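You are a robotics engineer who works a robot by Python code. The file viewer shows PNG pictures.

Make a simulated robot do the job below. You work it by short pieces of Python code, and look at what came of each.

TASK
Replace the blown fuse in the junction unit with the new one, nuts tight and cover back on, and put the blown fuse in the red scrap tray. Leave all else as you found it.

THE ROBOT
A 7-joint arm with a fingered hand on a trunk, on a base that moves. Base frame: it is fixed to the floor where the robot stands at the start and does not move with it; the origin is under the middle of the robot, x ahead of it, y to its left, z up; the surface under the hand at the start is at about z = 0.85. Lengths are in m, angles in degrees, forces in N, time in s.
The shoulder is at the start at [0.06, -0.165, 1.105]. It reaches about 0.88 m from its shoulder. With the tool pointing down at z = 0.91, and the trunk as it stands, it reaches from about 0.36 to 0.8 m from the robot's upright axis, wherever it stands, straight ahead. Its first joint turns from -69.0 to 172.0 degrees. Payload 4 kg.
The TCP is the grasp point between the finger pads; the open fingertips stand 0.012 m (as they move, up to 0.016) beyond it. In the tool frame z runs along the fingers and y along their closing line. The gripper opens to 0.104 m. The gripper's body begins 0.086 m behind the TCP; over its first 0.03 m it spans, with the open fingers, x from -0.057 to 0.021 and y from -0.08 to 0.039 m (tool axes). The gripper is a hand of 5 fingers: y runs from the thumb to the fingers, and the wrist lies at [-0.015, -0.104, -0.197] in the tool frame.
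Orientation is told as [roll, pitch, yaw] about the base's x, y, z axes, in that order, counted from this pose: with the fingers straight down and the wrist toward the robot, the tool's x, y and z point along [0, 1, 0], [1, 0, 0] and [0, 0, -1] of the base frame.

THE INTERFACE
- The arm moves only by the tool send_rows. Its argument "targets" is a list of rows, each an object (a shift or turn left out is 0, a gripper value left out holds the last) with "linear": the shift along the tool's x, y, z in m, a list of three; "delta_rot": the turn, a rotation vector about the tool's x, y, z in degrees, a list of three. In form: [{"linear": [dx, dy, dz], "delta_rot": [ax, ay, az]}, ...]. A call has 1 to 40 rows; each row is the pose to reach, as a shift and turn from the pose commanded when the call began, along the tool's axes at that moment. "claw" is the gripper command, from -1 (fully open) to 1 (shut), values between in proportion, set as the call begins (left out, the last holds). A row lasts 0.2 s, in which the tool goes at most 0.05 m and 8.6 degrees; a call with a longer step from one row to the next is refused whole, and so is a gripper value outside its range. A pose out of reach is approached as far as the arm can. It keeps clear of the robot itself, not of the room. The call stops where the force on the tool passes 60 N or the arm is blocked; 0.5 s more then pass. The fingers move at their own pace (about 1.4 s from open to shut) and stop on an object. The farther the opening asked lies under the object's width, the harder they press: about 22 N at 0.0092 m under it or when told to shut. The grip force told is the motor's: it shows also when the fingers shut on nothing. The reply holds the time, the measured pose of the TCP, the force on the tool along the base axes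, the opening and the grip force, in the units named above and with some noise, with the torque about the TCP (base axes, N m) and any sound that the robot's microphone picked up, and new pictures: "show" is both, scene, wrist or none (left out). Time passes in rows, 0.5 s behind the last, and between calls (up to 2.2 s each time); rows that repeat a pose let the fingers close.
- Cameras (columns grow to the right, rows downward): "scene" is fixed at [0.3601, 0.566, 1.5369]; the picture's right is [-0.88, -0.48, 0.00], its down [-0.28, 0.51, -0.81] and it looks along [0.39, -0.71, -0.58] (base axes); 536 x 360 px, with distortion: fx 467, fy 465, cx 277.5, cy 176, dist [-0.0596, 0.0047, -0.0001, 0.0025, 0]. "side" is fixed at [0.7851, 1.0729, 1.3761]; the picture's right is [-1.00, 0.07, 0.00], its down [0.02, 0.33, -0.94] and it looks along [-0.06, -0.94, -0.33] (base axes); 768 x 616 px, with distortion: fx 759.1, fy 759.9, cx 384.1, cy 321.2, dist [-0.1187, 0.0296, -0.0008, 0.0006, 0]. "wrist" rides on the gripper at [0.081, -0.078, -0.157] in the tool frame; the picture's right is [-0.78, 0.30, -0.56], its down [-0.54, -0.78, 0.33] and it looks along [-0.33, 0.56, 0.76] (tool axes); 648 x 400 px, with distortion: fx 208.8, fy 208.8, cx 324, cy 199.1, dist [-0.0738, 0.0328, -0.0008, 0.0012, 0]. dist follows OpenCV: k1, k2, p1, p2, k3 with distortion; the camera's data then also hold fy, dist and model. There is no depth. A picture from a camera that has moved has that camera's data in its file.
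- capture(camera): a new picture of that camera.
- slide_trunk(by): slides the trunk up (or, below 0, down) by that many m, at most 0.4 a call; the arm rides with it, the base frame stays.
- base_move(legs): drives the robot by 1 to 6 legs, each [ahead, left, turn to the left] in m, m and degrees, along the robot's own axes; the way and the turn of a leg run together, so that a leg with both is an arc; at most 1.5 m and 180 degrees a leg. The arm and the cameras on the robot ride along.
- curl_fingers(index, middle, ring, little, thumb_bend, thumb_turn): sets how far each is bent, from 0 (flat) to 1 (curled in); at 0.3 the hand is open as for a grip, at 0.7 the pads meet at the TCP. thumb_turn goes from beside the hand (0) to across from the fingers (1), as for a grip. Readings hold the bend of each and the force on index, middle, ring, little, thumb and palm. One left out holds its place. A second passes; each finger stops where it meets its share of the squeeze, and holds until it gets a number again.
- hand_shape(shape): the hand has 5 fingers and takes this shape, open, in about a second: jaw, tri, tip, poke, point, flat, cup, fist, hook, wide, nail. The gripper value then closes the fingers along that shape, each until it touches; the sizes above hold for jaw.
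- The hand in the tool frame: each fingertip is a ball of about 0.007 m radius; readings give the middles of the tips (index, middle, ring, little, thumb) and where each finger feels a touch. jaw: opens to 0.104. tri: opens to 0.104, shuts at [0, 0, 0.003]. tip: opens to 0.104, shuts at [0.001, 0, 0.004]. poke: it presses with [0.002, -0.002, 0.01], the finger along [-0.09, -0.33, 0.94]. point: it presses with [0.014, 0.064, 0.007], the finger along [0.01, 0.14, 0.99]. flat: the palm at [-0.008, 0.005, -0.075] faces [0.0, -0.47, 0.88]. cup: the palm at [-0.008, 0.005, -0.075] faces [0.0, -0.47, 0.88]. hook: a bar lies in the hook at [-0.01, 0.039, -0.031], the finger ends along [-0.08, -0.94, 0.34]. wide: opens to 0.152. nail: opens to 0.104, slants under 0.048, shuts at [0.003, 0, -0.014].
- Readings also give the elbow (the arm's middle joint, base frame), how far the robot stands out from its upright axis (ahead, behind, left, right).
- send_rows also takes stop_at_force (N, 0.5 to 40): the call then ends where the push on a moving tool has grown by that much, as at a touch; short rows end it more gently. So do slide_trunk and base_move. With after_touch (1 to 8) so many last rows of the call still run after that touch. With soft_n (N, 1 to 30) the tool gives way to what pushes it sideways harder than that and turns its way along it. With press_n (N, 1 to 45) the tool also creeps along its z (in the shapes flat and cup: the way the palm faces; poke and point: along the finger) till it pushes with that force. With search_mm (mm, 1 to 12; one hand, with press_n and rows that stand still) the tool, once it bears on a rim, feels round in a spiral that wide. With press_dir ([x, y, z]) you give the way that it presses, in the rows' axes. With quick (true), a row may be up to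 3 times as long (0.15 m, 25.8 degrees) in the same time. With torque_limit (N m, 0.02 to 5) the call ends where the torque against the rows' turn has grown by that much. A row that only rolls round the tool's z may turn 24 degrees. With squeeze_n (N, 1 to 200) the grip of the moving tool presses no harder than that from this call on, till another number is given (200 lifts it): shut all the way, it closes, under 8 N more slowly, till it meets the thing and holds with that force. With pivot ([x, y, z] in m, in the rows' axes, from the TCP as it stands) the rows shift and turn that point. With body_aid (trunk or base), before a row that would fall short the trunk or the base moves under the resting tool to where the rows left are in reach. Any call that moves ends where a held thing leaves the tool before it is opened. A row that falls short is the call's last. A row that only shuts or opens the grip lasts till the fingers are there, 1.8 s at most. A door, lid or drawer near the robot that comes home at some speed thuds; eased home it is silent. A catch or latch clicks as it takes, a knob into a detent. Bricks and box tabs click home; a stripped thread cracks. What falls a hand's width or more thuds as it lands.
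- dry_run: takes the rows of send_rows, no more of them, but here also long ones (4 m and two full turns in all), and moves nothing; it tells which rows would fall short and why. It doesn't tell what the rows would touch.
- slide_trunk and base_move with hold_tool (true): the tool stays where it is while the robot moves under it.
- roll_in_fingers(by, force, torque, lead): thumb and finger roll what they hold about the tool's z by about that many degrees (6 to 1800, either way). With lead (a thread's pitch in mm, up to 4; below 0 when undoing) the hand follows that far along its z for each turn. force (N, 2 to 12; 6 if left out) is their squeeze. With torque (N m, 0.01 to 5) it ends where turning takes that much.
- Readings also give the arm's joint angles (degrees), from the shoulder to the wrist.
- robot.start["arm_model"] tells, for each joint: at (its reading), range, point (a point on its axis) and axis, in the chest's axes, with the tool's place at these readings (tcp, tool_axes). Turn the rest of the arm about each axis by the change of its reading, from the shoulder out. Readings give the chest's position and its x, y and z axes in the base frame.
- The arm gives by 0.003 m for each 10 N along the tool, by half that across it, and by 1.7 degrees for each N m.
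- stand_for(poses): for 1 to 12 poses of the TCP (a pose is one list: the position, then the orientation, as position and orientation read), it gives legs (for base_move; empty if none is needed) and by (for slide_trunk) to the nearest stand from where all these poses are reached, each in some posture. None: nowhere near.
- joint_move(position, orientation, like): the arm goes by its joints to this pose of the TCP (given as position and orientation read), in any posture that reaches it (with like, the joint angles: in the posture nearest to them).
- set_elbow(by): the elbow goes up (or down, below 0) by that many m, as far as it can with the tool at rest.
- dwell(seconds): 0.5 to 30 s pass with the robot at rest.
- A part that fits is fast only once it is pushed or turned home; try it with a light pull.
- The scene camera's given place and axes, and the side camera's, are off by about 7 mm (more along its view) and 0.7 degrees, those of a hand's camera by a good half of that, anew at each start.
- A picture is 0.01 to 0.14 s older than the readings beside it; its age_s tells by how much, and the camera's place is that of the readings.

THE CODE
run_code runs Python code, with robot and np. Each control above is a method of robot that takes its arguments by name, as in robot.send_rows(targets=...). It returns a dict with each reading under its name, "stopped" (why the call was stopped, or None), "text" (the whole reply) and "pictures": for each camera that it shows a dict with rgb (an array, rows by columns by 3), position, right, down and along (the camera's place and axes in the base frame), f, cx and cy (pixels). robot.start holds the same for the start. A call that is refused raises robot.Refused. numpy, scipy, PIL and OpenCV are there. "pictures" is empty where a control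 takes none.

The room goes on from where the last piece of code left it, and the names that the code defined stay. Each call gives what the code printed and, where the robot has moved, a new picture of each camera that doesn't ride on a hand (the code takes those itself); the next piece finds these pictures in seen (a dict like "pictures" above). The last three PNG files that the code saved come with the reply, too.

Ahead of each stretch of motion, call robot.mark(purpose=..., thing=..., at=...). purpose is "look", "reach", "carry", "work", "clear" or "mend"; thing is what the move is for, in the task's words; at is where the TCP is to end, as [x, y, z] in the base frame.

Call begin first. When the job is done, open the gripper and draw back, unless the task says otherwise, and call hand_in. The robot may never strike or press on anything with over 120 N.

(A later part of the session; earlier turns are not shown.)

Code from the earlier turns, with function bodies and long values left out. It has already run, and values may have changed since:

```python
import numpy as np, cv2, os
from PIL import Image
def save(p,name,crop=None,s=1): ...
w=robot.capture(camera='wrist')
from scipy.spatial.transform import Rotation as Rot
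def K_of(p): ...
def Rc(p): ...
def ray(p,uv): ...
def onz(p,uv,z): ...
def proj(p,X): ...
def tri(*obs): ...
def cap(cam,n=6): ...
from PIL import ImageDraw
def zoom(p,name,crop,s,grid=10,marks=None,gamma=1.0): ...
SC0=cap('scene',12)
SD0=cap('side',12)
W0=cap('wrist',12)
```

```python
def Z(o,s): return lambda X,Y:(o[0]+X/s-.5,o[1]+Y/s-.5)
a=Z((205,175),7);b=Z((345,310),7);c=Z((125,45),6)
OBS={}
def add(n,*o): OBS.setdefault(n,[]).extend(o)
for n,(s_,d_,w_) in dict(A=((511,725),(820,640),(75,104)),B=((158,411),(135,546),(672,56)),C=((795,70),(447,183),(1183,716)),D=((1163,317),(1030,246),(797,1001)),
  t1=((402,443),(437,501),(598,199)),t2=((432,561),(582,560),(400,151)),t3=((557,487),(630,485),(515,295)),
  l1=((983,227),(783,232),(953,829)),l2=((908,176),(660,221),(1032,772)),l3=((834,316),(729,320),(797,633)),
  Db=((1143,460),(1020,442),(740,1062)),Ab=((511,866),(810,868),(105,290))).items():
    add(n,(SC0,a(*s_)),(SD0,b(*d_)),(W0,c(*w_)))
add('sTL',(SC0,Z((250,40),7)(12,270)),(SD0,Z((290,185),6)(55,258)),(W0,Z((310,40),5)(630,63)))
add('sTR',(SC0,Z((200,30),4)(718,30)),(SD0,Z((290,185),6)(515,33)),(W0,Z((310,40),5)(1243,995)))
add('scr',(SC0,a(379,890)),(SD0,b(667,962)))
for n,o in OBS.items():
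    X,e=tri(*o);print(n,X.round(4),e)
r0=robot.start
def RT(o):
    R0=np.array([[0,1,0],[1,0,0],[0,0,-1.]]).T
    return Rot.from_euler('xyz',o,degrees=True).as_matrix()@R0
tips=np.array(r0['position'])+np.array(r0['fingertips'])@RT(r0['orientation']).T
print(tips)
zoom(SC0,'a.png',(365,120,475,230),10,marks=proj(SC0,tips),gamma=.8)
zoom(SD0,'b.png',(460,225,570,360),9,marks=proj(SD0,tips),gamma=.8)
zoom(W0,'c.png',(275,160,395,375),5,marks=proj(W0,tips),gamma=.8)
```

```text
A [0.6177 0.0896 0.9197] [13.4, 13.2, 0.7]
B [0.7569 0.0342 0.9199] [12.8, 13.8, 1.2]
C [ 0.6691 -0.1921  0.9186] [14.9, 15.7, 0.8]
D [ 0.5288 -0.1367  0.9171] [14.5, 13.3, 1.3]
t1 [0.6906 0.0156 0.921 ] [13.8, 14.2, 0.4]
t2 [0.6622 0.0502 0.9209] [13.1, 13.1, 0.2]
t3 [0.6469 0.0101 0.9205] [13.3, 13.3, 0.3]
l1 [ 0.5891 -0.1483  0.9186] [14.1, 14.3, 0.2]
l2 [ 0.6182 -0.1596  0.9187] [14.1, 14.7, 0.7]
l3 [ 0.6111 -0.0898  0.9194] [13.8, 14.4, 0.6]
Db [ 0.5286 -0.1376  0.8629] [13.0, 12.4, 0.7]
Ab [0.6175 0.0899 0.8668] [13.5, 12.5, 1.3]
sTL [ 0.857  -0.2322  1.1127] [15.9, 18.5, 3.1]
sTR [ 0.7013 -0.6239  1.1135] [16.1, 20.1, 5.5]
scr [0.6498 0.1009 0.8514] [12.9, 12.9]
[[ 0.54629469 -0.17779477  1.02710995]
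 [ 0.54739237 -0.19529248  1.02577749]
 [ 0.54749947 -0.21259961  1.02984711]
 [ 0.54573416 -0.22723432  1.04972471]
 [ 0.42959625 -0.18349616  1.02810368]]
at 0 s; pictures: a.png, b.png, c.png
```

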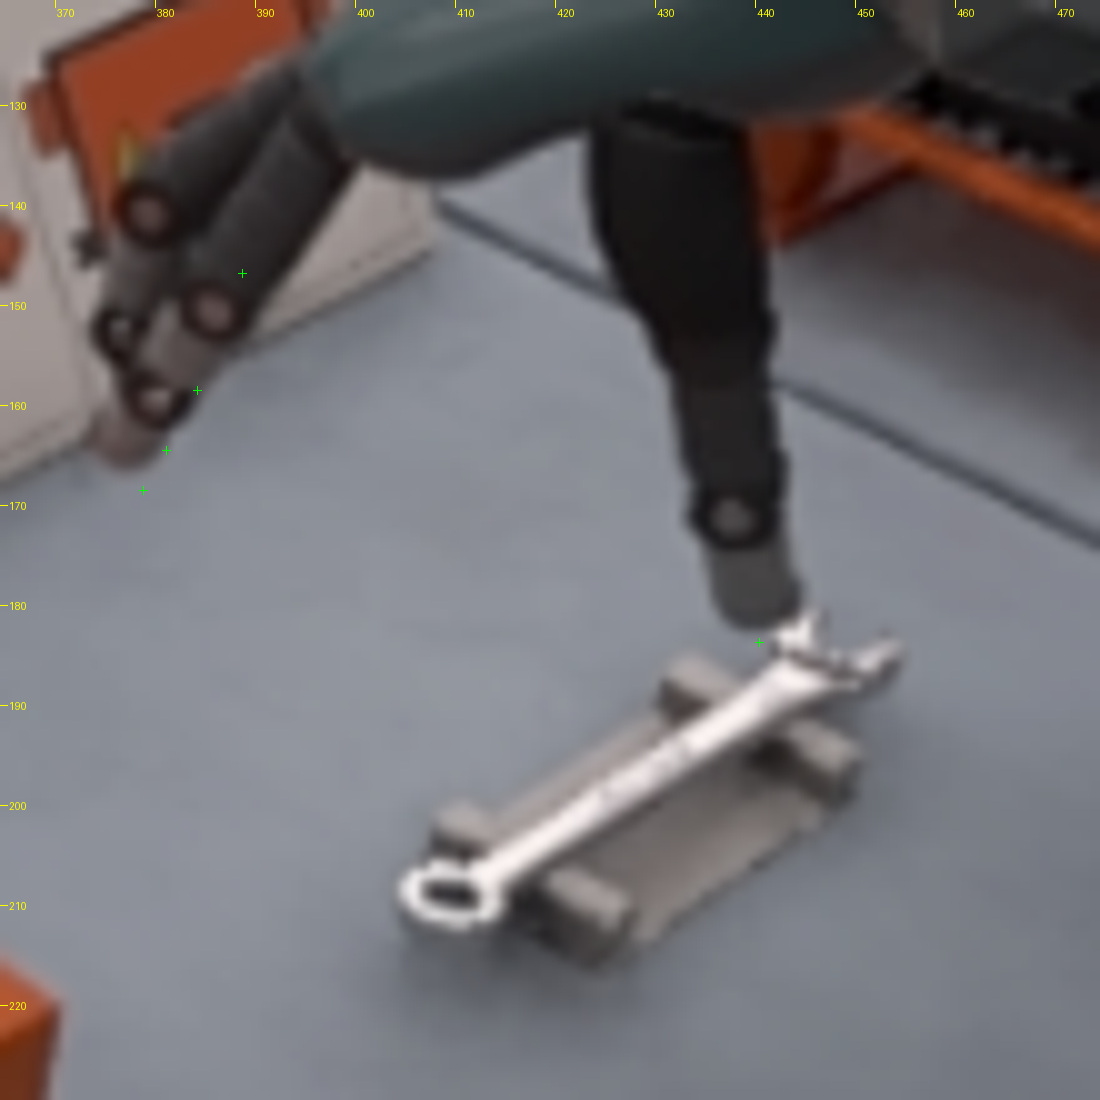

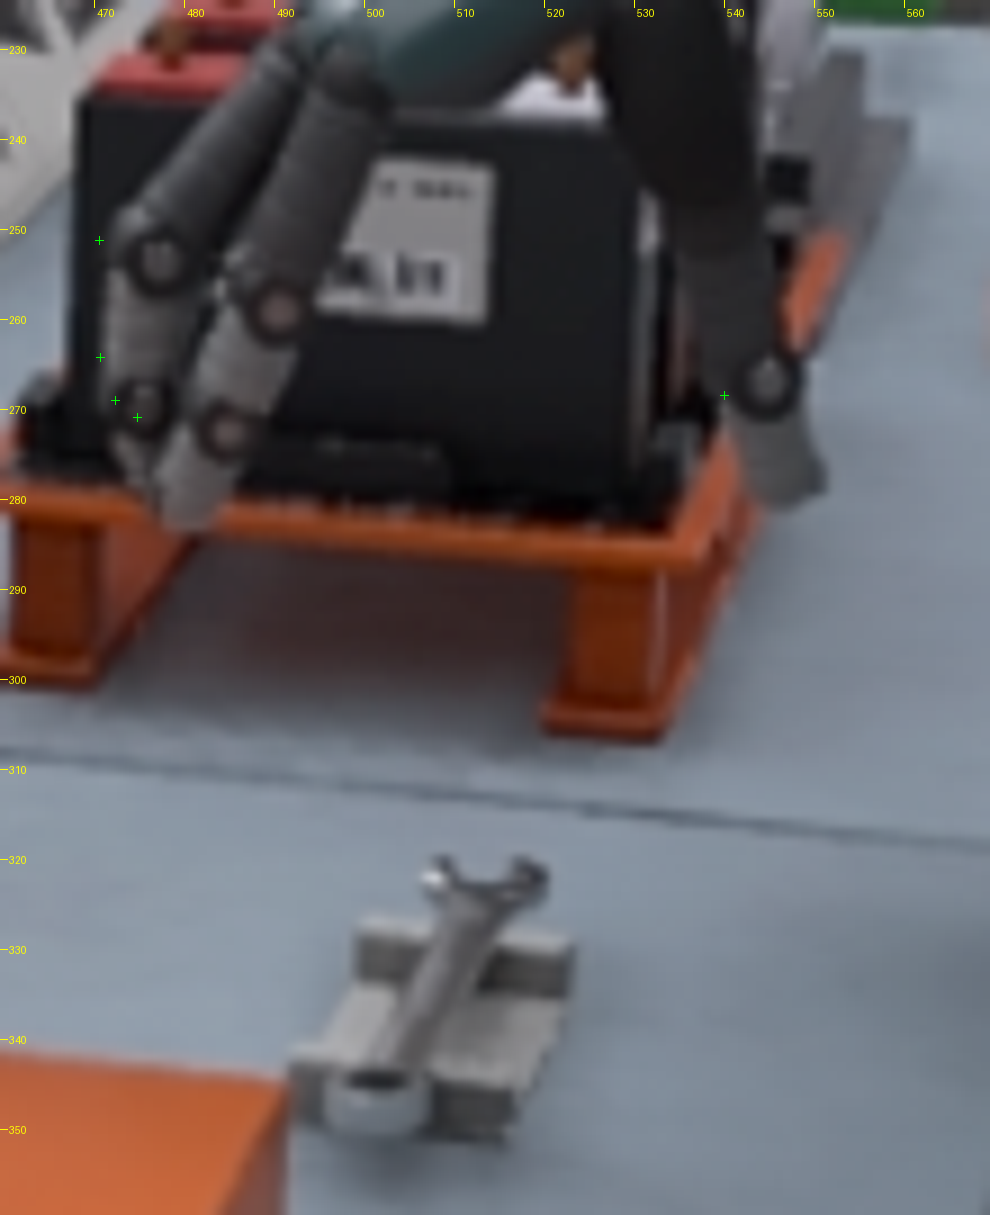

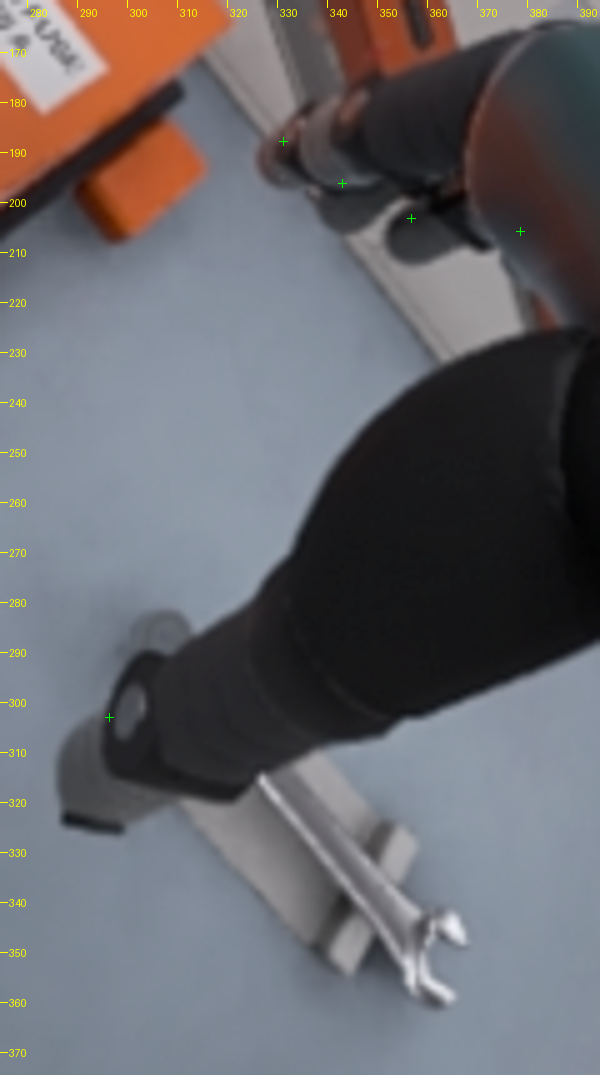

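```python
from scipy.optimize import least_squares
W0['tp']=np.array(r0['position']);W0['tR']=RT(r0['orientation'])
SC0['cam']='scene';SD0['cam']='side';W0['cam']='wrist'
CAL={'scene':np.zeros(6),'side':np.zeros(6),'wrist':np.zeros(6)}
def cor(p,cal=None):
    e=(cal or CAL)[p['cam']]; R=Rc(p)   # e: shift and rotation in camera axes
    q=dict(p); q['position']=p['position']+R.T@e[:3]
    R2=Rot.from_rotvec(e[3:]).as_matrix()@R
    q['right'],q['down'],q['along']=R2; return q
def fproj(p,e,X):
    R=p.get('_R'); 
    if R is None: R=p['_R']=Rc(p)
    c=(np.atleast_2d(X)-p['position'])@R.T-e[:3]
    c=c@Rot.from_rotvec(e[3:]).as_matrix().T
    x=c[:,0]/c[:,2];y=c[:,1]/c[:,2];k1,k2,p1,p2,k3=p['dist'];r2=x*x+y*y;f=1+k1*r2+k2*r2*r2
    return np.c_[p['f']*(x*f+2*p1*x*y+p2*(r2+2*x*x))+p['cx'],p['fy']*(y*f+p1*(r2+2*y*y)+2*p2*x*y)+p['cy']]
KNOWN=[(SC0,tips[0],(377.2,162.8),1.),(SC0,tips[4],(439.8,178),1.5),(SD0,tips[0],(480.5,279.5),1.),(SD0,tips[4],(546.5,277),1.5),
 (W0,tips[0],(331.5,191.5),1.5),(W0,tips[1],(344,200),1.5),(W0,tips[2],(357,206.5),1.5)]
LEVEL=[['A','B','C','D','t1','t2','t3','l1','l2','l3'],['sTL','sTR'],['Ab','Db']]
VERT=[('A','Ab'),('D','Db')]
def BA(verbose=True):
    global CAL,PT
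    names=[n for n in OBS if len(OBS[n])>=2]
    X0=np.array([tri(*[(cor(p),uv) for p,uv in OBS[n]])[0] for n in names]);ix={n:i for i,n in enumerate(names)}
    cams=['scene','side','wrist']
    sig={'scene':[.005,.005,.008]+[np.radians(.6)]*3,'side':[.005,.005,.008]+[np.radians(.6)]*3,'wrist':[.003,.003,.004]+[np.radians(.4)]*3}
    pics={}
    for n in names:
        for p,uv in OBS[n]: pics.setdefault(id(p),[p,[],[]]); pics[id(p)][1].append(ix[n]); pics[id(p)][2].append(uv)
    wp=[k for k in pics if pics[k][0]['cam']=='wrist']
    def res(v):
        cal={c:v[6*i:6*i+6] for i,c in enumerate(cams)};dw=v[18:18+6*len(wp)].reshape(-1,6);X=v[18+6*len(wp):].reshape(-1,3);r=[]
        for c in cams:r.append(cal[c]/sig[c])
        r.append((dw/np.array([.0004]*3+[np.radians(.08)]*3)).ravel())
        for k,(p,ii,uv) in pics.items():
            e=cal[p['cam']]+(dw[wp.index(k)] if k in wp else 0)
            r.append(((fproj(p,e,X[ii])-np.array(uv))/.5).ravel())
        for p,P,uv,s in KNOWN:r.append(((fproj(p,cal[p['cam']],P)-uv)/s).ravel())
        for L in LEVEL:
            z=X[[ix[n] for n in L if n in ix],2];r.append((z-z.mean())/.0004)
        for n,m in VERT:r.append((X[ix[n],:2]-X[ix[m],:2])/.001)
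        return np.concatenate(r)
    v0=np.r_[np.concatenate([CAL[c] for c in cams]),np.zeros(6*len(wp)),X0.ravel()]
    s=least_squares(res,v0,loss='soft_l1',f_scale=2,x_scale=.001)
    CAL={c:s.x[6*i:6*i+6] for i,c in enumerate(cams)};X=s.x[18+6*len(wp):].reshape(-1,3)
    PT={n:X[ix[n]] for n in names}
    cov=np.linalg.inv(s.jac.T@s.jac);sd=np.sqrt(np.diag(cov))[18+6*len(wp):].reshape(-1,3)
    for c in cams:print(c,(CAL[c][:3]*1000).round(1),np.degrees(CAL[c][3:]).round(2))
    if verbose:
        for n in names:print(n,PT[n].round(4),(sd[ix[n]]*1000).round(1),[round(float(np.linalg.norm(fproj(p,CAL[p['cam']],PT[n])-uv)),1) for p,uv in OBS[n]])
        print([ (fproj(p,CAL[p['cam']],P)-uv).round(1).tolist() for p,P,uv,s in KNOWN])
BA()
zoom(SD0,'a.png',(345,480,475,550),10,gamma=.8)
zoom(SD0,'b.png',(150,370,290,465),8,gamma=.8)
zoom(SC0,'c.png',(0,160,230,360),5,gamma=.8)
```

```text
scene [1.3 3.7 5.6] [ 0.45 -0.17  0.24]
side [-3.3 -5.6 -5.9] [-0.41  0.32 -0.1 ]
wrist [ 0.2 -2.1  5.9] [-0.41  0.15  0.03]
A [0.6184 0.0879 0.9229] [1.4 1.9 1.5] [0.2, 0.8, 0.4]
B [0.7573 0.0336 0.923 ] [1.8 2.  1.6] [1.0, 0.1, 0.5]
C [ 0.67   -0.1889  0.9231] [1.5 1.7 1.5] [0.2, 0.1, 0.3]
D [ 0.5304 -0.1343  0.923 ] [1.1 1.4 1.5] [0.4, 0.3, 0.4]
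t1 [0.6913 0.0149 0.9233] [1.6 1.8 1.5] [0.3, 0.4, 0.2]
t2 [0.663  0.0491 0.9234] [1.5 1.8 1.5] [0.1, 0.3, 0.2]
t3 [0.6478 0.0094 0.9233] [1.4 1.7 1.5] [0.1, 0.3, 0.1]
l1 [ 0.5904 -0.1461  0.9232] [1.2 1.5 1.5] [0.0, 0.2, 0.0]
l2 [ 0.6194 -0.1571  0.9232] [1.3 1.5 1.5] [0.3, 0.2, 0.1]
l3 [ 0.6123 -0.0889  0.9232] [1.3 1.5 1.5] [0.1, 0.2, 0.3]
Db [ 0.5305 -0.1349  0.8698] [1.2 1.5 1.8] [1.0, 0.3, 0.6]
Ab [0.6183 0.0886 0.87  ] [1.5 1.9 1.7] [0.5, 0.3, 0.3]
sTL [ 0.8594 -0.2308  1.1137] [2.4 2.1 1.7] [0.2, 0.5, 0.1]
sTR [ 0.7061 -0.6222  1.1139] [2.5 4.6 1.8] [0.2, 0.1, 0.4]
scr [0.65   0.1002 0.8549] [1.7 2.5 2.2] [0.1, 0.0]
[[[0.3, 0.5]], [[-0.5, 0.8]], [[-0.0, 0.1]], [[-1.0, -0.0]], [[0.3, -0.5]], [[-0.2, -0.4]], [[0.9, 0.2]]]
at 0 s; pictures: a.png, b.png, c.png
```

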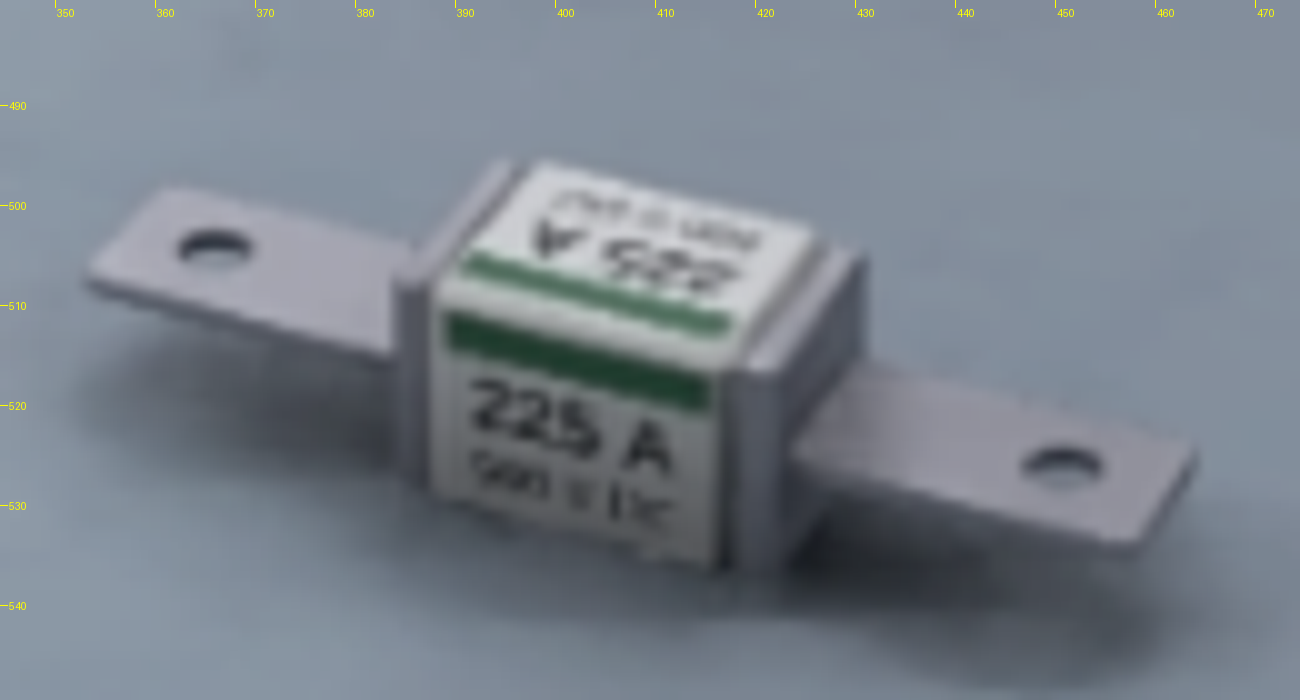

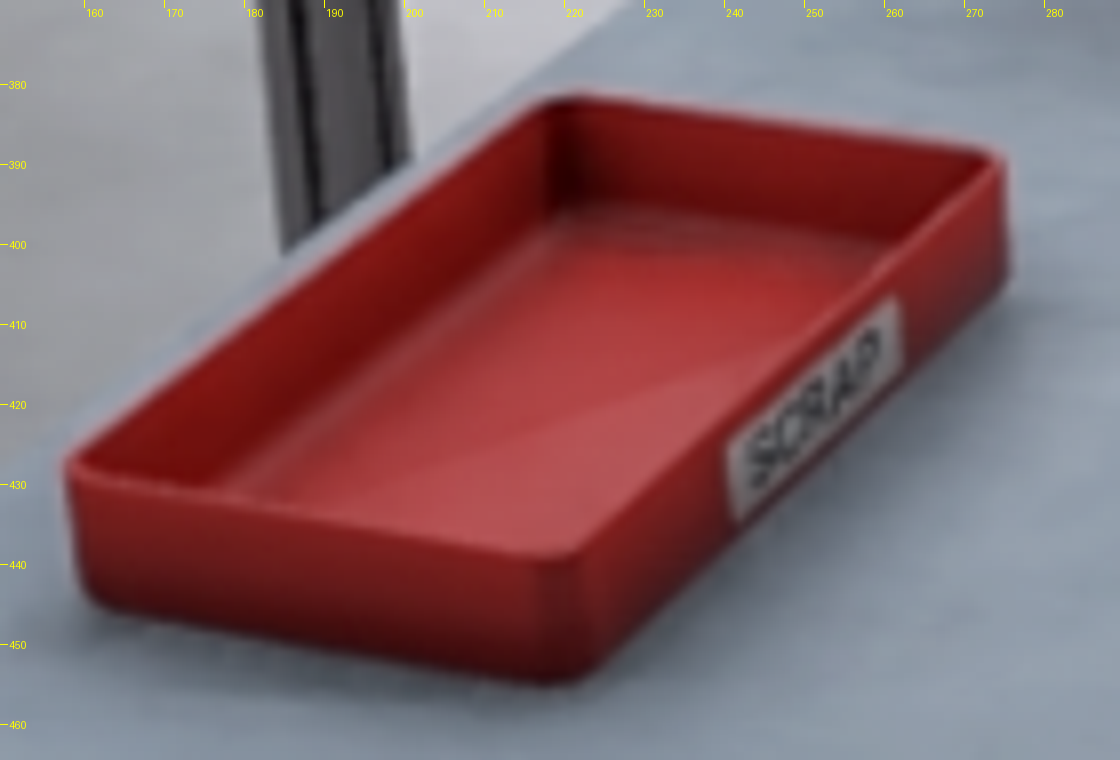

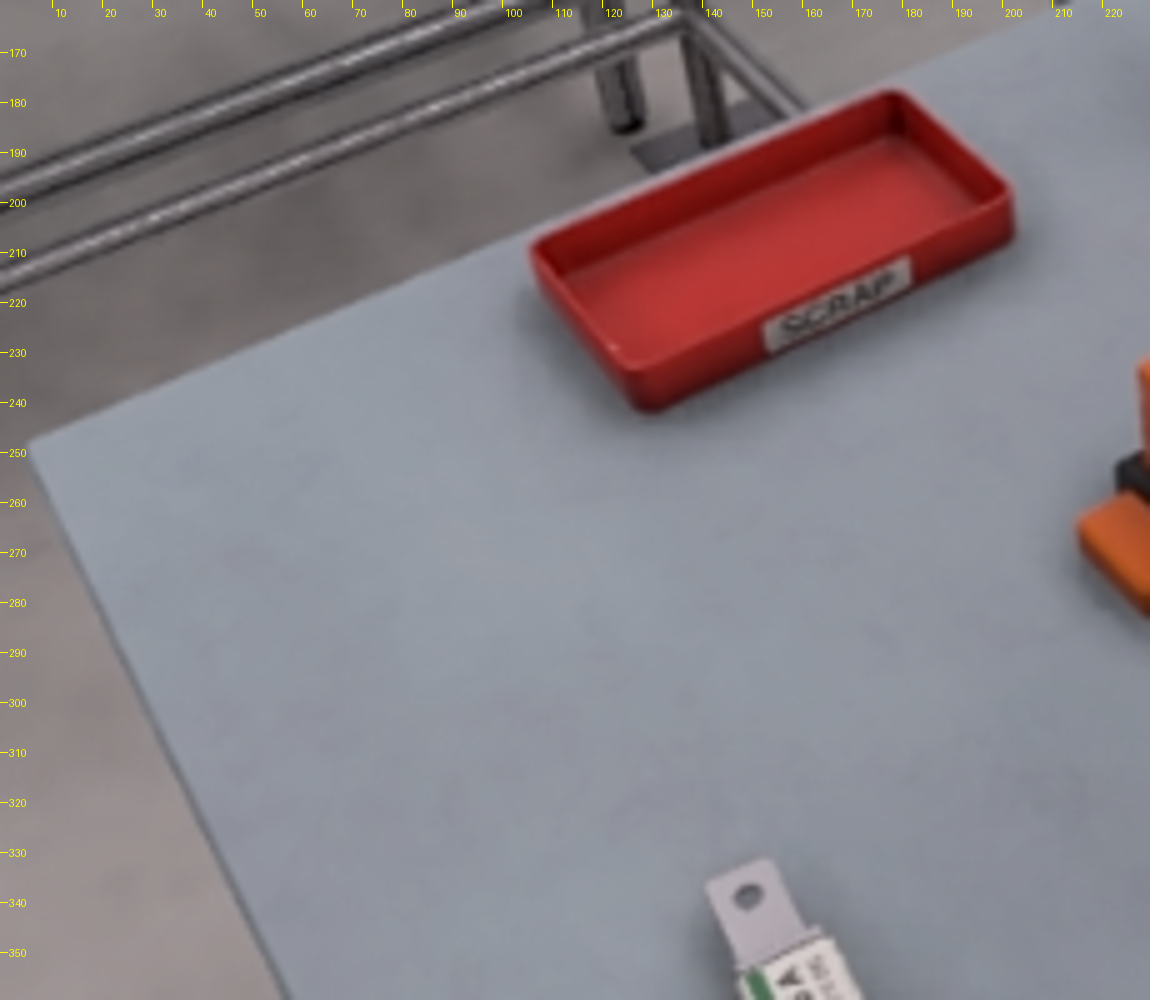

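```python
za=Z((345,480),10);zb=Z((150,370),8);zc=Z((0,160),5)
add('fh1',(SD0,za(215,247)),(SC0,zc(748,896)))
add('tabFL',(SC0,zc(27,442)),(SD0,(37,514.5)))
ws=Z((365,120),10);wd=Z((460,225),9);ww=Z((275,160),5)
add('ring',(SC0,ws(451,892)),(SD0,wd(378,1080)))
BA(False)
for n in('fh1','tabFL','ring','A','C'):print(n,PT[n].round(4),tri(*[(cor(p),uv) for p,uv in OBS[n]])[1])
sc=cor(SC0);sd=cor(SD0);w0=cor(W0)
zf=PT['fh1'][2]
print('fh2',onz(sd,za(1062,465),zf))
for uv in [(83,278),(170,185),(1198,448),(1135,545)]:print('blade',onz(sd,za(*uv),zf))
for uv in [(397,280),(500,160),(867,252),(770,372)]:print('top',onz(sd,za(*uv),zf+.013))
for s_,d_ in [((530,245),(65,463)),((895,88),(555,95)),((1012,190),(1003,152)),((640,372),(565,555))]:print('tray',tri((sc,zc(*s_)),(sd,zb(*d_))))
print('jaw1',tri((sc,ws(815,615)),(sd,wd(443,860)),(w0,ww(466,940))))
print('jaw2',tri((sc,ws(897,645)),(sd,wd(527,860)),(w0,ww(455,996))))
for uv in [(520,198),(460,250),(410,295),(340,356)]:print('edge sc',onz(sc,uv,.85))
for uv in [(582,320),(545,480),(506,612)]:print('edge sd',onz(sd,uv,.85))
for uv in [(0,120),(150,272),(275,398)]:print('edge w',onz(w0,uv,.85))
for uv in [(285,364),(375,375),(437,307)]:print('stand',onz(sd,uv,.85))
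print('handle',tri((sc,a(588,347)),(sd,b(581,348)),(w0,c(665,295))),tri((sc,a(752,250)),(sd,b(652,243)),(w0,c(832,505))))
```

```text
scene [0.4 3.5 5.9] [ 0.47 -0.23  0.28]
side [-2.7 -5.7 -5.9] [-0.41  0.35 -0.13]
wrist [ 0.2 -2.1  5.9] [-0.41  0.14  0.03]
fh1 [0.7635 0.263  0.866 ] [0.1, 0.1]
tabFL [1.1865 0.2385 0.8461] [0.2, 0.2]
ring [ 0.4825 -0.2716  0.8704] [0.3, 0.3]
A [0.6184 0.0879 0.9229] [0.5, 0.8, 0.4]
C [ 0.6699 -0.189   0.9231] [0.3, 0.2, 0.4]
fh2 [0.665181   0.31738295 0.8660136 ]
blade [0.78007241 0.2689411  0.8660136 ]
blade [0.76863347 0.24824282 0.8660136 ]
blade [0.64853985 0.31510749 0.8660136 ]
blade [0.65899522 0.33426687 0.8660136 ]
top [0.74256392 0.29208497 0.8790136 ]
top [0.72822498 0.26597802 0.8790136 ]
top [0.68544119 0.28987927 0.8790136 ]
top [0.69989455 0.3148469  0.8790136 ]
tray (array([1.06323652, 0.06137416, 0.87816435]), [1.4, 1.4])
tray (array([ 0.99753374, -0.11134674,  0.87665879]), [0.8, 0.8])
tray (array([ 0.90019968, -0.07325071,  0.8782012 ]), [0.4, 0.4])
tray (array([0.96599196, 0.09609946, 0.87505428]), [1.2, 1.2])
jaw1 (array([ 0.43502998, -0.42257573,  0.86731144]), [0.5, 0.2, 0.3])
jaw2 (array([ 0.41605099, -0.4207521 ,  0.86744866]), [1.3, 0.7, 1.8])
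edge sc [ 0.26553649 -0.46546086  0.85      ]
edge sc [ 0.35727275 -0.2174192   0.85      ]
edge sc [ 0.4151038  -0.05179479  0.85      ]
edge sc [0.47946141 0.12842044 0.85      ]
edge sd [ 0.2615234  -0.46201726  0.85      ]
edge sd [0.51832368 0.1961292  0.85      ]
edge sd [0.62624591 0.45392668 0.85      ]
edge w [0.50395751 0.13567311 0.85      ]
edge w [ 0.41967677 -0.06666416  0.85      ]
edge w [ 0.33767582 -0.28685221  0.85      ]
stand [ 0.89616632 -0.25090182  0.85      ]
stand [ 0.73024224 -0.1867724   0.85      ]
stand [ 0.5680571  -0.57783749  0.85      ]
handle (array([ 0.65549371, -0.02079192,  0.94536267]), [0.8, 0.9, 0.7]) (array([ 0.63288577, -0.07885202,  0.94670652]), [1.0, 0.8, 0.5])
at 0 s; pictures: none, as the robot has not moved
```

```python
TH=-21.5
Uh=np.array([np.cos(np.radians(TH)),np.sin(np.radians(TH)),0]);Vh=np.array([-Uh[1],Uh[0],0]);Zh=np.array([0,0,1.])
def T(u,v,z): return u*Uh+v*Vh+z*Zh
def uvz(P): return np.array([P@Uh,P@Vh,P[2]])
for n in 'ABCD':print(n,uvz(PT[n]).round(4))
AM=robot.start['arm_model'];q0=np.array(AM['at']);QL=np.array(AM['range']);AP=np.array(AM['point']);AA=np.array(AM['axis']);AA/=np.linalg.norm(AA,axis=1)[:,None]
TA=np.array(AM['tool_axes']).T
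def rodr(a,t):
    K=np.array([[0,-a[2],a[1]],[a[2],0,-a[0]],[-a[1],a[0],0]]);return np.eye(3)+np.sin(t)*K+(1-np.cos(t))*K@K
def fk(q):
    R=np.eye(3);t=np.zeros(3);el=None
    for i in range(7):
        Ri=rodr(AA[i],np.radians(q[i]-q0[i]));t=R@(AP[i]-Ri@AP[i])+t;R=R@Ri
        if i==3: el=R@AP[3]+t
    return R@np.array(AM['tcp'])+t,R@TA,el
def ik(P,R,base,zc=1.104,qs=None):
    Rb=rodr(Zh,np.radians(base[2]));p=Rb.T@(P-np.array([base[0],base[1],zc]));Rr=Rb.T@R
    mid=QL.mean(1);half=(QL[:,1]-QL[:,0])/2
    def res(q):
        t,Rq,el=fk(q);return np.r_[(t-p)*1000,Rot.from_matrix(Rq@Rr.T).as_rotvec()*300,((q-mid)/half)**3*.5]
    s=least_squares(res,q0 if qs is None else qs,bounds=(QL[:,0],QL[:,1]),max_nfev=60)
    return s.x,np.linalg.norm(s.fun[:6]),np.min(np.minimum(s.x-QL[:,0],QL[:,1]-s.x))
poses={'cover':(T(.6175,.19,.935),TH),'coverdown':(T(.73,.5,.915),TH),'wrench':(T(.55,-.16,.868),TH),'tray':(T(.91,.355,.875),TH),'newfuse':(T(.557,.5325,.866),61),
 'wrA':(T(.50,.134,.89),TH-90),'wrB':(T(.50,.246,.89),TH-90),'wrA2':(T(.68,.134,.89),TH+90),'wrB2':(T(.68,.246,.89),TH+90),'wrA3':(T(.50,.134,.89),TH+90),'wrB3':(T(.50,.246,.89),TH+90)}
for bu,bv,bh in[(0,0,0),(.1,.2,0),(.1,.25,TH),(.12,.3,TH),(.12,.3,0),(.12,.35,TH),(.1,.25,-10)]:
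    b_=T(bu,bv,0);print((bu,bv,bh),end=' ')
    for n,(P,y) in poses.items():
        q,e,m=ik(P,RT([0,0,y]),(b_[0],b_[1],bh));print(f'{n}:{e:.0f}/{m:.0f}',end=' ')
    print()
print(robot.stand_for(poses=[list(P)+[0,0,y] for n,(P,y) in list(poses.items())[:5]]))
```

```text
A [0.5432 0.3084 0.9229]
B [0.6923 0.3087 0.923 ]
C [0.6926 0.0697 0.9231]
D [0.5427 0.0694 0.923 ]
(0, 0, 0) cover:0/25 coverdown:116/0 wrench:0/18 tray:151/5 newfuse:45/0 wrA:0/1 wrB:0/5 wrA2:0/42 wrB2:0/32 wrA3:0/39 wrB3:0/51 
(0.1, 0.2, 0) cover:0/15 coverdown:0/30 wrench:0/19 tray:0/24 newfuse:0/41 wrA:34/0 wrB:13/0 wrA2:0/42 wrB2:0/45 wrA3:0/12 wrB3:0/13 
(0.1, 0.25, -21.5) cover:0/24 coverdown:0/7 wrench:0/30 tray:29/5 newfuse:0/22 wrA:0/0 wrB:0/0 wrA2:0/36 wrB2:0/41 wrA3:0/23 wrB3:0/23 
(0.12, 0.3, -21.5) cover:0/19 coverdown:0/19 wrench:0/35 tray:0/11 newfuse:0/31 wrA:10/0 wrB:0/0 wrA2:0/35 wrB2:0/40 wrA3:0/22 wrB3:0/18 
(0.12, 0.3, 0) cover:0/7 coverdown:0/25 wrench:0/15 tray:0/45 newfuse:0/35 wrA:21/0 wrB:42/0 wrA2:0/40 wrB2:0/44 wrA3:0/14 wrB3:0/8 
(0.12, 0.35, -21.5) cover:0/18 coverdown:0/27 wrench:0/43 tray:0/24 newfuse:0/39 wrA:0/4 wrB:0/0 wrA2:0/32 wrB2:0/38 wrA3:0/26 wrB3:0/19 
(0.1, 0.25, -10) cover:0/18 coverdown:0/24 wrench:0/27 tray:0/6 newfuse:0/36 wrA:11/0 wrB:0/0 wrA2:0/38 wrB2:0/42 wrA3:0/18 wrB3:0/17 
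{'stopped': None, 'text': 'legs: [[0.3, 0.3, 0.0]]\nby: 0.0', 'legs': [[0.3, 0.3, 0.0]], 'by': 0.0, 'pictures': {}}
at 0 s; pictures: scene, side
```

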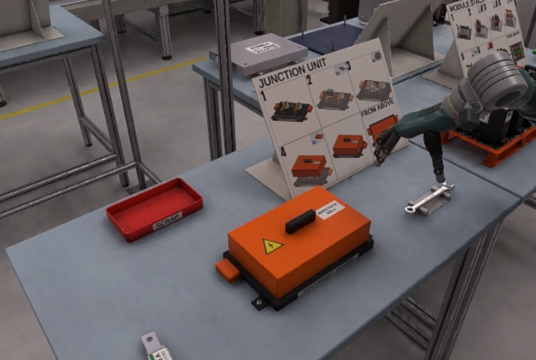

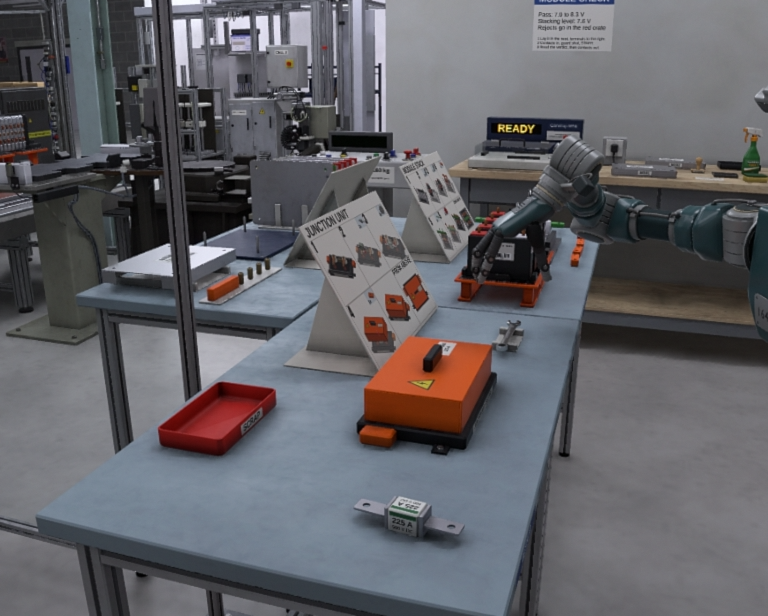

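```python
for z in(.1,.2,.3):
    print(z,[onz(w0,uv,z).round(3) for uv in[(0,347),(60,335),(120,342),(147,362),(143,398)]])
zoom(SC0,'a.png',(340,170,536,360),5,gamma=.6)
zoom(SD0,'b.png',(440,250,768,616),3,gamma=.6,grid=20)
for bu,bv,bh in[(.1,.27,-10),(.11,.28,-10),(.1,.3,-10),(.1,.28,-5),(.11,.3,-15)]:
    b_=T(bu,bv,0);print((bu,bv,bh),b_.round(3),end=' ')
    for n,(P,y) in poses.items():
        q,e,m=ik(P,RT([0,0,y]),(b_[0],b_[1],bh));print(f'{n}:{e:.0f}/{m:.0f}',end=' ')
    print()
```

```text
0.1 [array([0.167, 0.176, 0.1  ]), array([0.2  , 0.098, 0.1  ]), array([ 0.21 , -0.048,  0.1  ]), array([ 0.177, -0.158,  0.1  ]), array([ 0.095, -0.213,  0.1  ])]
0.2 [array([0.19, 0.15, 0.2 ]), array([0.22, 0.08, 0.2 ]), array([ 0.229, -0.053,  0.2  ]), array([ 0.199, -0.153,  0.2  ]), array([ 0.124, -0.203,  0.2  ])]
0.3 [array([0.213, 0.124, 0.3  ]), array([0.24 , 0.061, 0.3  ]), array([ 0.248, -0.058,  0.3  ]), array([ 0.221, -0.148,  0.3  ]), array([ 0.154, -0.193,  0.3  ])]
(0.1, 0.27, -10) [0.192 0.215 0.   ] cover:0/17 coverdown:0/28 wrench:0/30 tray:0/21 newfuse:0/39 wrA:10/0 wrB:0/0 wrA2:0/37 wrB2:0/42 wrA3:0/19 wrB3:0/16 
(0.11, 0.28, -10) [0.205 0.22  0.   ] cover:0/15 coverdown:0/30 wrench:0/29 tray:0/31 newfuse:0/41 wrA:23/0 wrB:3/0 wrA2:0/37 wrB2:0/42 wrA3:0/18 wrB3:0/14 
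(0.1, 0.3, -10) [0.203 0.242 0.   ] cover:0/16 coverdown:0/33 wrench:0/31 tray:0/30 newfuse:0/44 wrA:9/0 wrB:5/0 wrA2:0/35 wrB2:0/41 wrA3:0/21 wrB3:0/16 
(0.1, 0.28, -5) [0.196 0.224 0.   ] cover:0/14 coverdown:0/34 wrench:0/24 tray:0/36 newfuse:0/45 wrA:20/0 wrB:16/0 wrA2:0/37 wrB2:0/42 wrA3:0/18 wrB3:0/14 
(0.11, 0.3, -15) [0.212 0.239 0.   ] cover:0/17 coverdown:0/27 wrench:0/35 tray:0/25 newfuse:0/38 wrA:10/0 wrB:0/0 wrA2:0/35 wrB2:0/41 wrA3:0/21 wrB3:0/17
at 0 s; pictures: a.png, b.png
```

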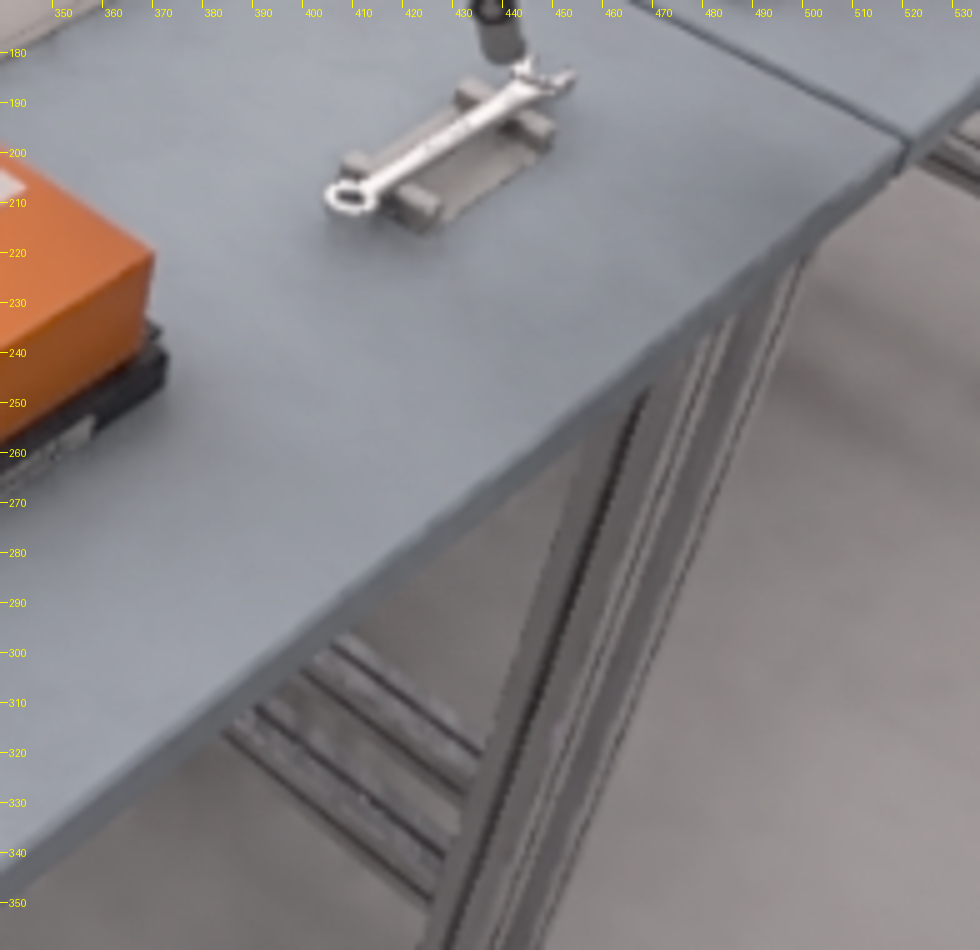

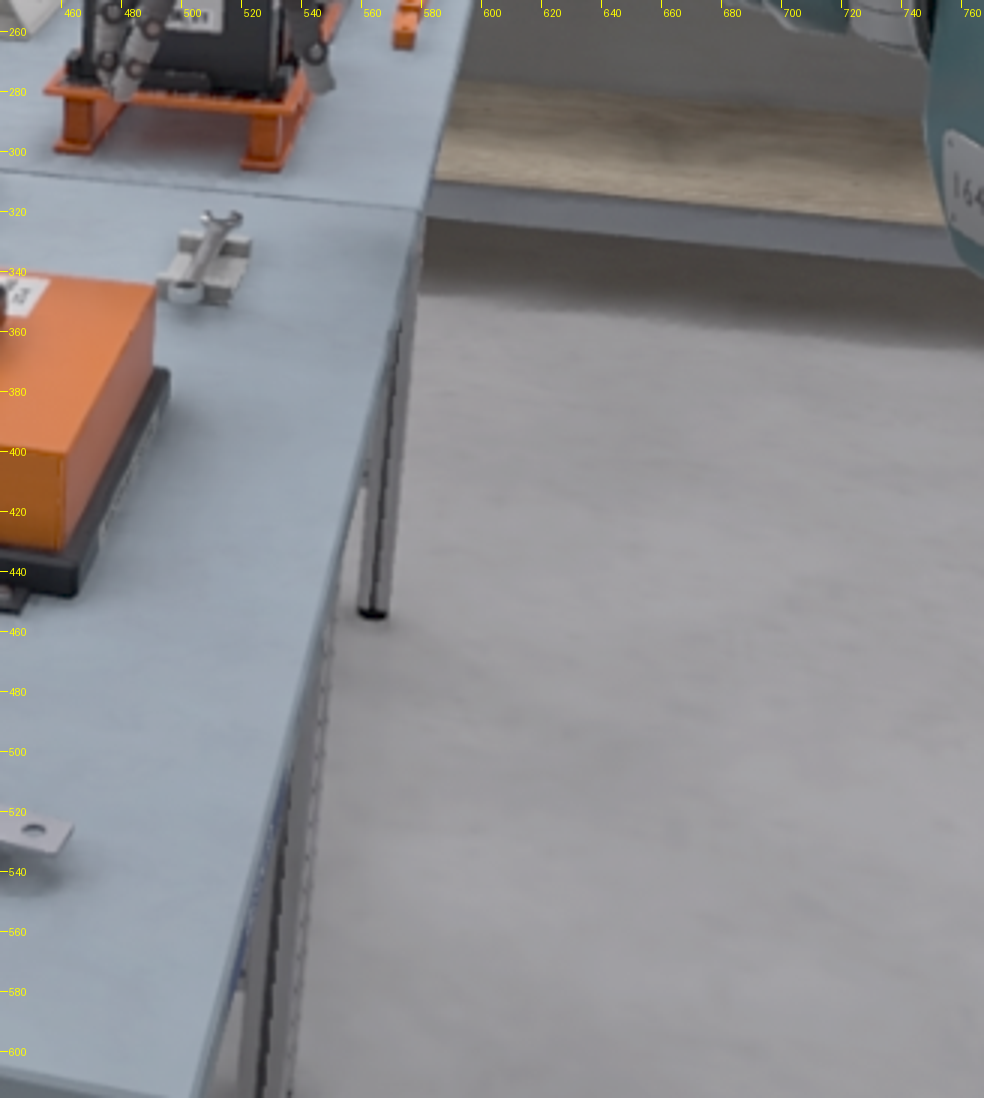

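```python
def show(r,full=False):
    global last
    last=r
    if full: print(r['text']);return
    P=np.array(r['position'])
    print('t',r['clock'],'uvz',uvz(P).round(4),'ori',r['orientation'],'F(uvz)',uvz(np.array(r['wrist_force'])).round(1),'tq',r['torque'],'w',r['gripper_width'],'g',r['finger_force'],r['finger forces'],'stop',r['stopped'])
    skip=('clock','position','orientation','wrist_force','torque:','gripper_width','finger_force','shape','bend','finger forces','fingertips','joint angles','elbow','trunk travel','robot x','stands out','chest')
    ex=[l for l in r['text'].split('\n') if not l.startswith(skip)]
    if ex: print('   ',' | '.join(ex))
def wcap(n=8):
    p=cap('wrist',n);p['cam']='wrist';return p
def fcap(cam,n=10):
    p=cap(cam,n);p['cam']=cam;return p
robot.mark(purpose='reach',thing='cover of the junction unit',at=[0.644,-0.05,1.03])
r=robot.base_move(legs=[[0.174,0.263,-13]])
show(r,True)
W1=wcap();save(W1,'w.png',s=2)
```

```text
clock: 2.5
position: [0.6377, -0.0431, 1.0324]
orientation: [0.0, 0.1, -12.9]
wrist_force: [1.3, 0.5, 0.1]
torque: [0.0, -0.03, 0.02]
gripper_width: 0.1038
finger_force: 0.0
shape: jaw
bend: [0.3, 0.3, 0.3, 0.3, 0.3, 0.97]
finger forces: [0.0, 0.0, 0.0, 0.0, 0.0, 0.1]
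fingertips: [[0.0061, 0.0577, 0.003], [-0.0114, 0.0588, 0.0043], [-0.0287, 0.0589, 0.0002], [-0.0433, 0.0571, -0.0197], [0.0004, -0.059, 0.0022]]
joint angles: [80.5, 58.9, -53.5, 123.7, 68.5, -97.7, 55.8]
elbow: [0.3436, -0.2495, 1.0843]
trunk travel left (down, up): [-0.6, 0.31]
robot x, y, heading: [0.2, 0.2431, -12.9]
stands out: [0.566, 0.24, 0.24, 0.527]
chest position: [0.2022, 0.2407, 1.1051]
chest axes: [[0.975, -0.2223, -0.0023], [0.2223, 0.975, 0.0028], [0.0016, -0.0032, 1.0]]
at 3 s; pictures: scene, side, w.png
```

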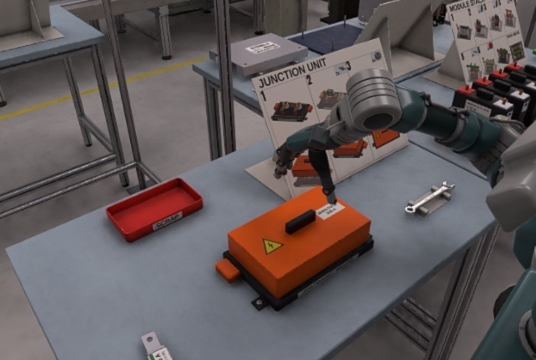

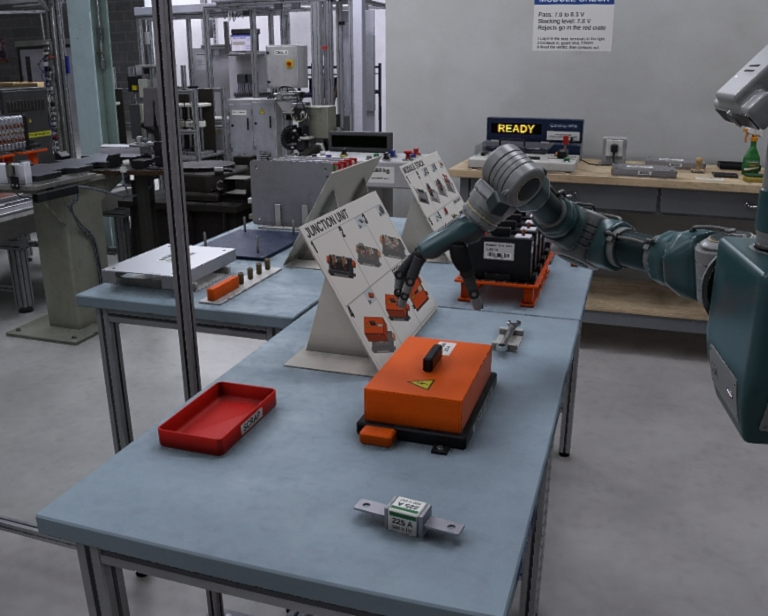

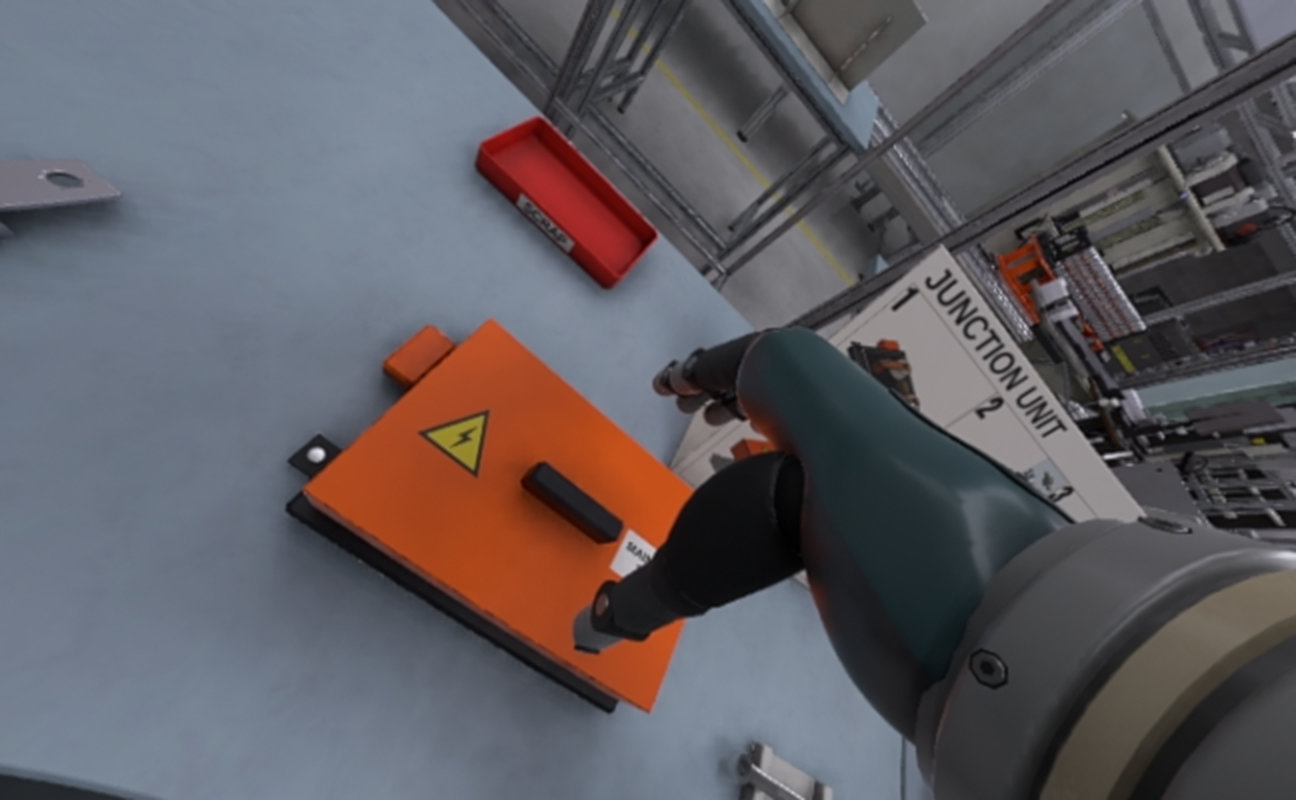

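```python
def pp(p,X): return fproj(p,CAL[p['cam']],np.array(X))
nm=['A','B','D','t1','t2','t3','l3','scr','fh1','sTL']
print({n:pp(W1,PT[n])[0].round(1).tolist() for n in nm})
zoom(W1,'a.png',(135,150,355,365),6,marks=pp(W1,[PT[n] for n in nm]),gamma=.8)
SC1=fcap('scene');SD1=fcap('side')
tips1=np.array(r['position'])+np.array(r['fingertips'])@RT(r['orientation']).T
i1=zoom(SC1,None,(262,140,352,215),7,marks=pp(SC1,tips1),gamma=.7);i2=zoom(SD1,None,(385,260,495,325),6,marks=pp(SD1,tips1),gamma=.7)
def hcat(ims,name):
    im=Image.new('RGB',(sum(i.width for i in ims),max(i.height for i in ims)));x=0
    for i in ims: im.paste(i,(x,0));x+=i.width
    im.save(name)
hcat([i1,i2],'b.png')
hcat([zoom(W1,None,(0,65,75,125),8,marks=pp(W1,PT['fh1'])),zoom(W1,None,(440,105,510,165),8,marks=pp(W1,PT['sTL']))],'c.png')
```

```text
{'A': [151.0, 245.7], 'B': [245.2, 159.0], 'D': [325.3, 357.8], 't1': [244.2, 205.4], 't2': [208.4, 217.0], 't3': [238.2, 239.1], 'l3': [304.3, 284.6], 'scr': [157.5, 227.9], 'fh1': [27.6, 88.3], 'sTL': [471.7, 122.6]}
at 3 s; pictures: a.png, b.png, c.png
```

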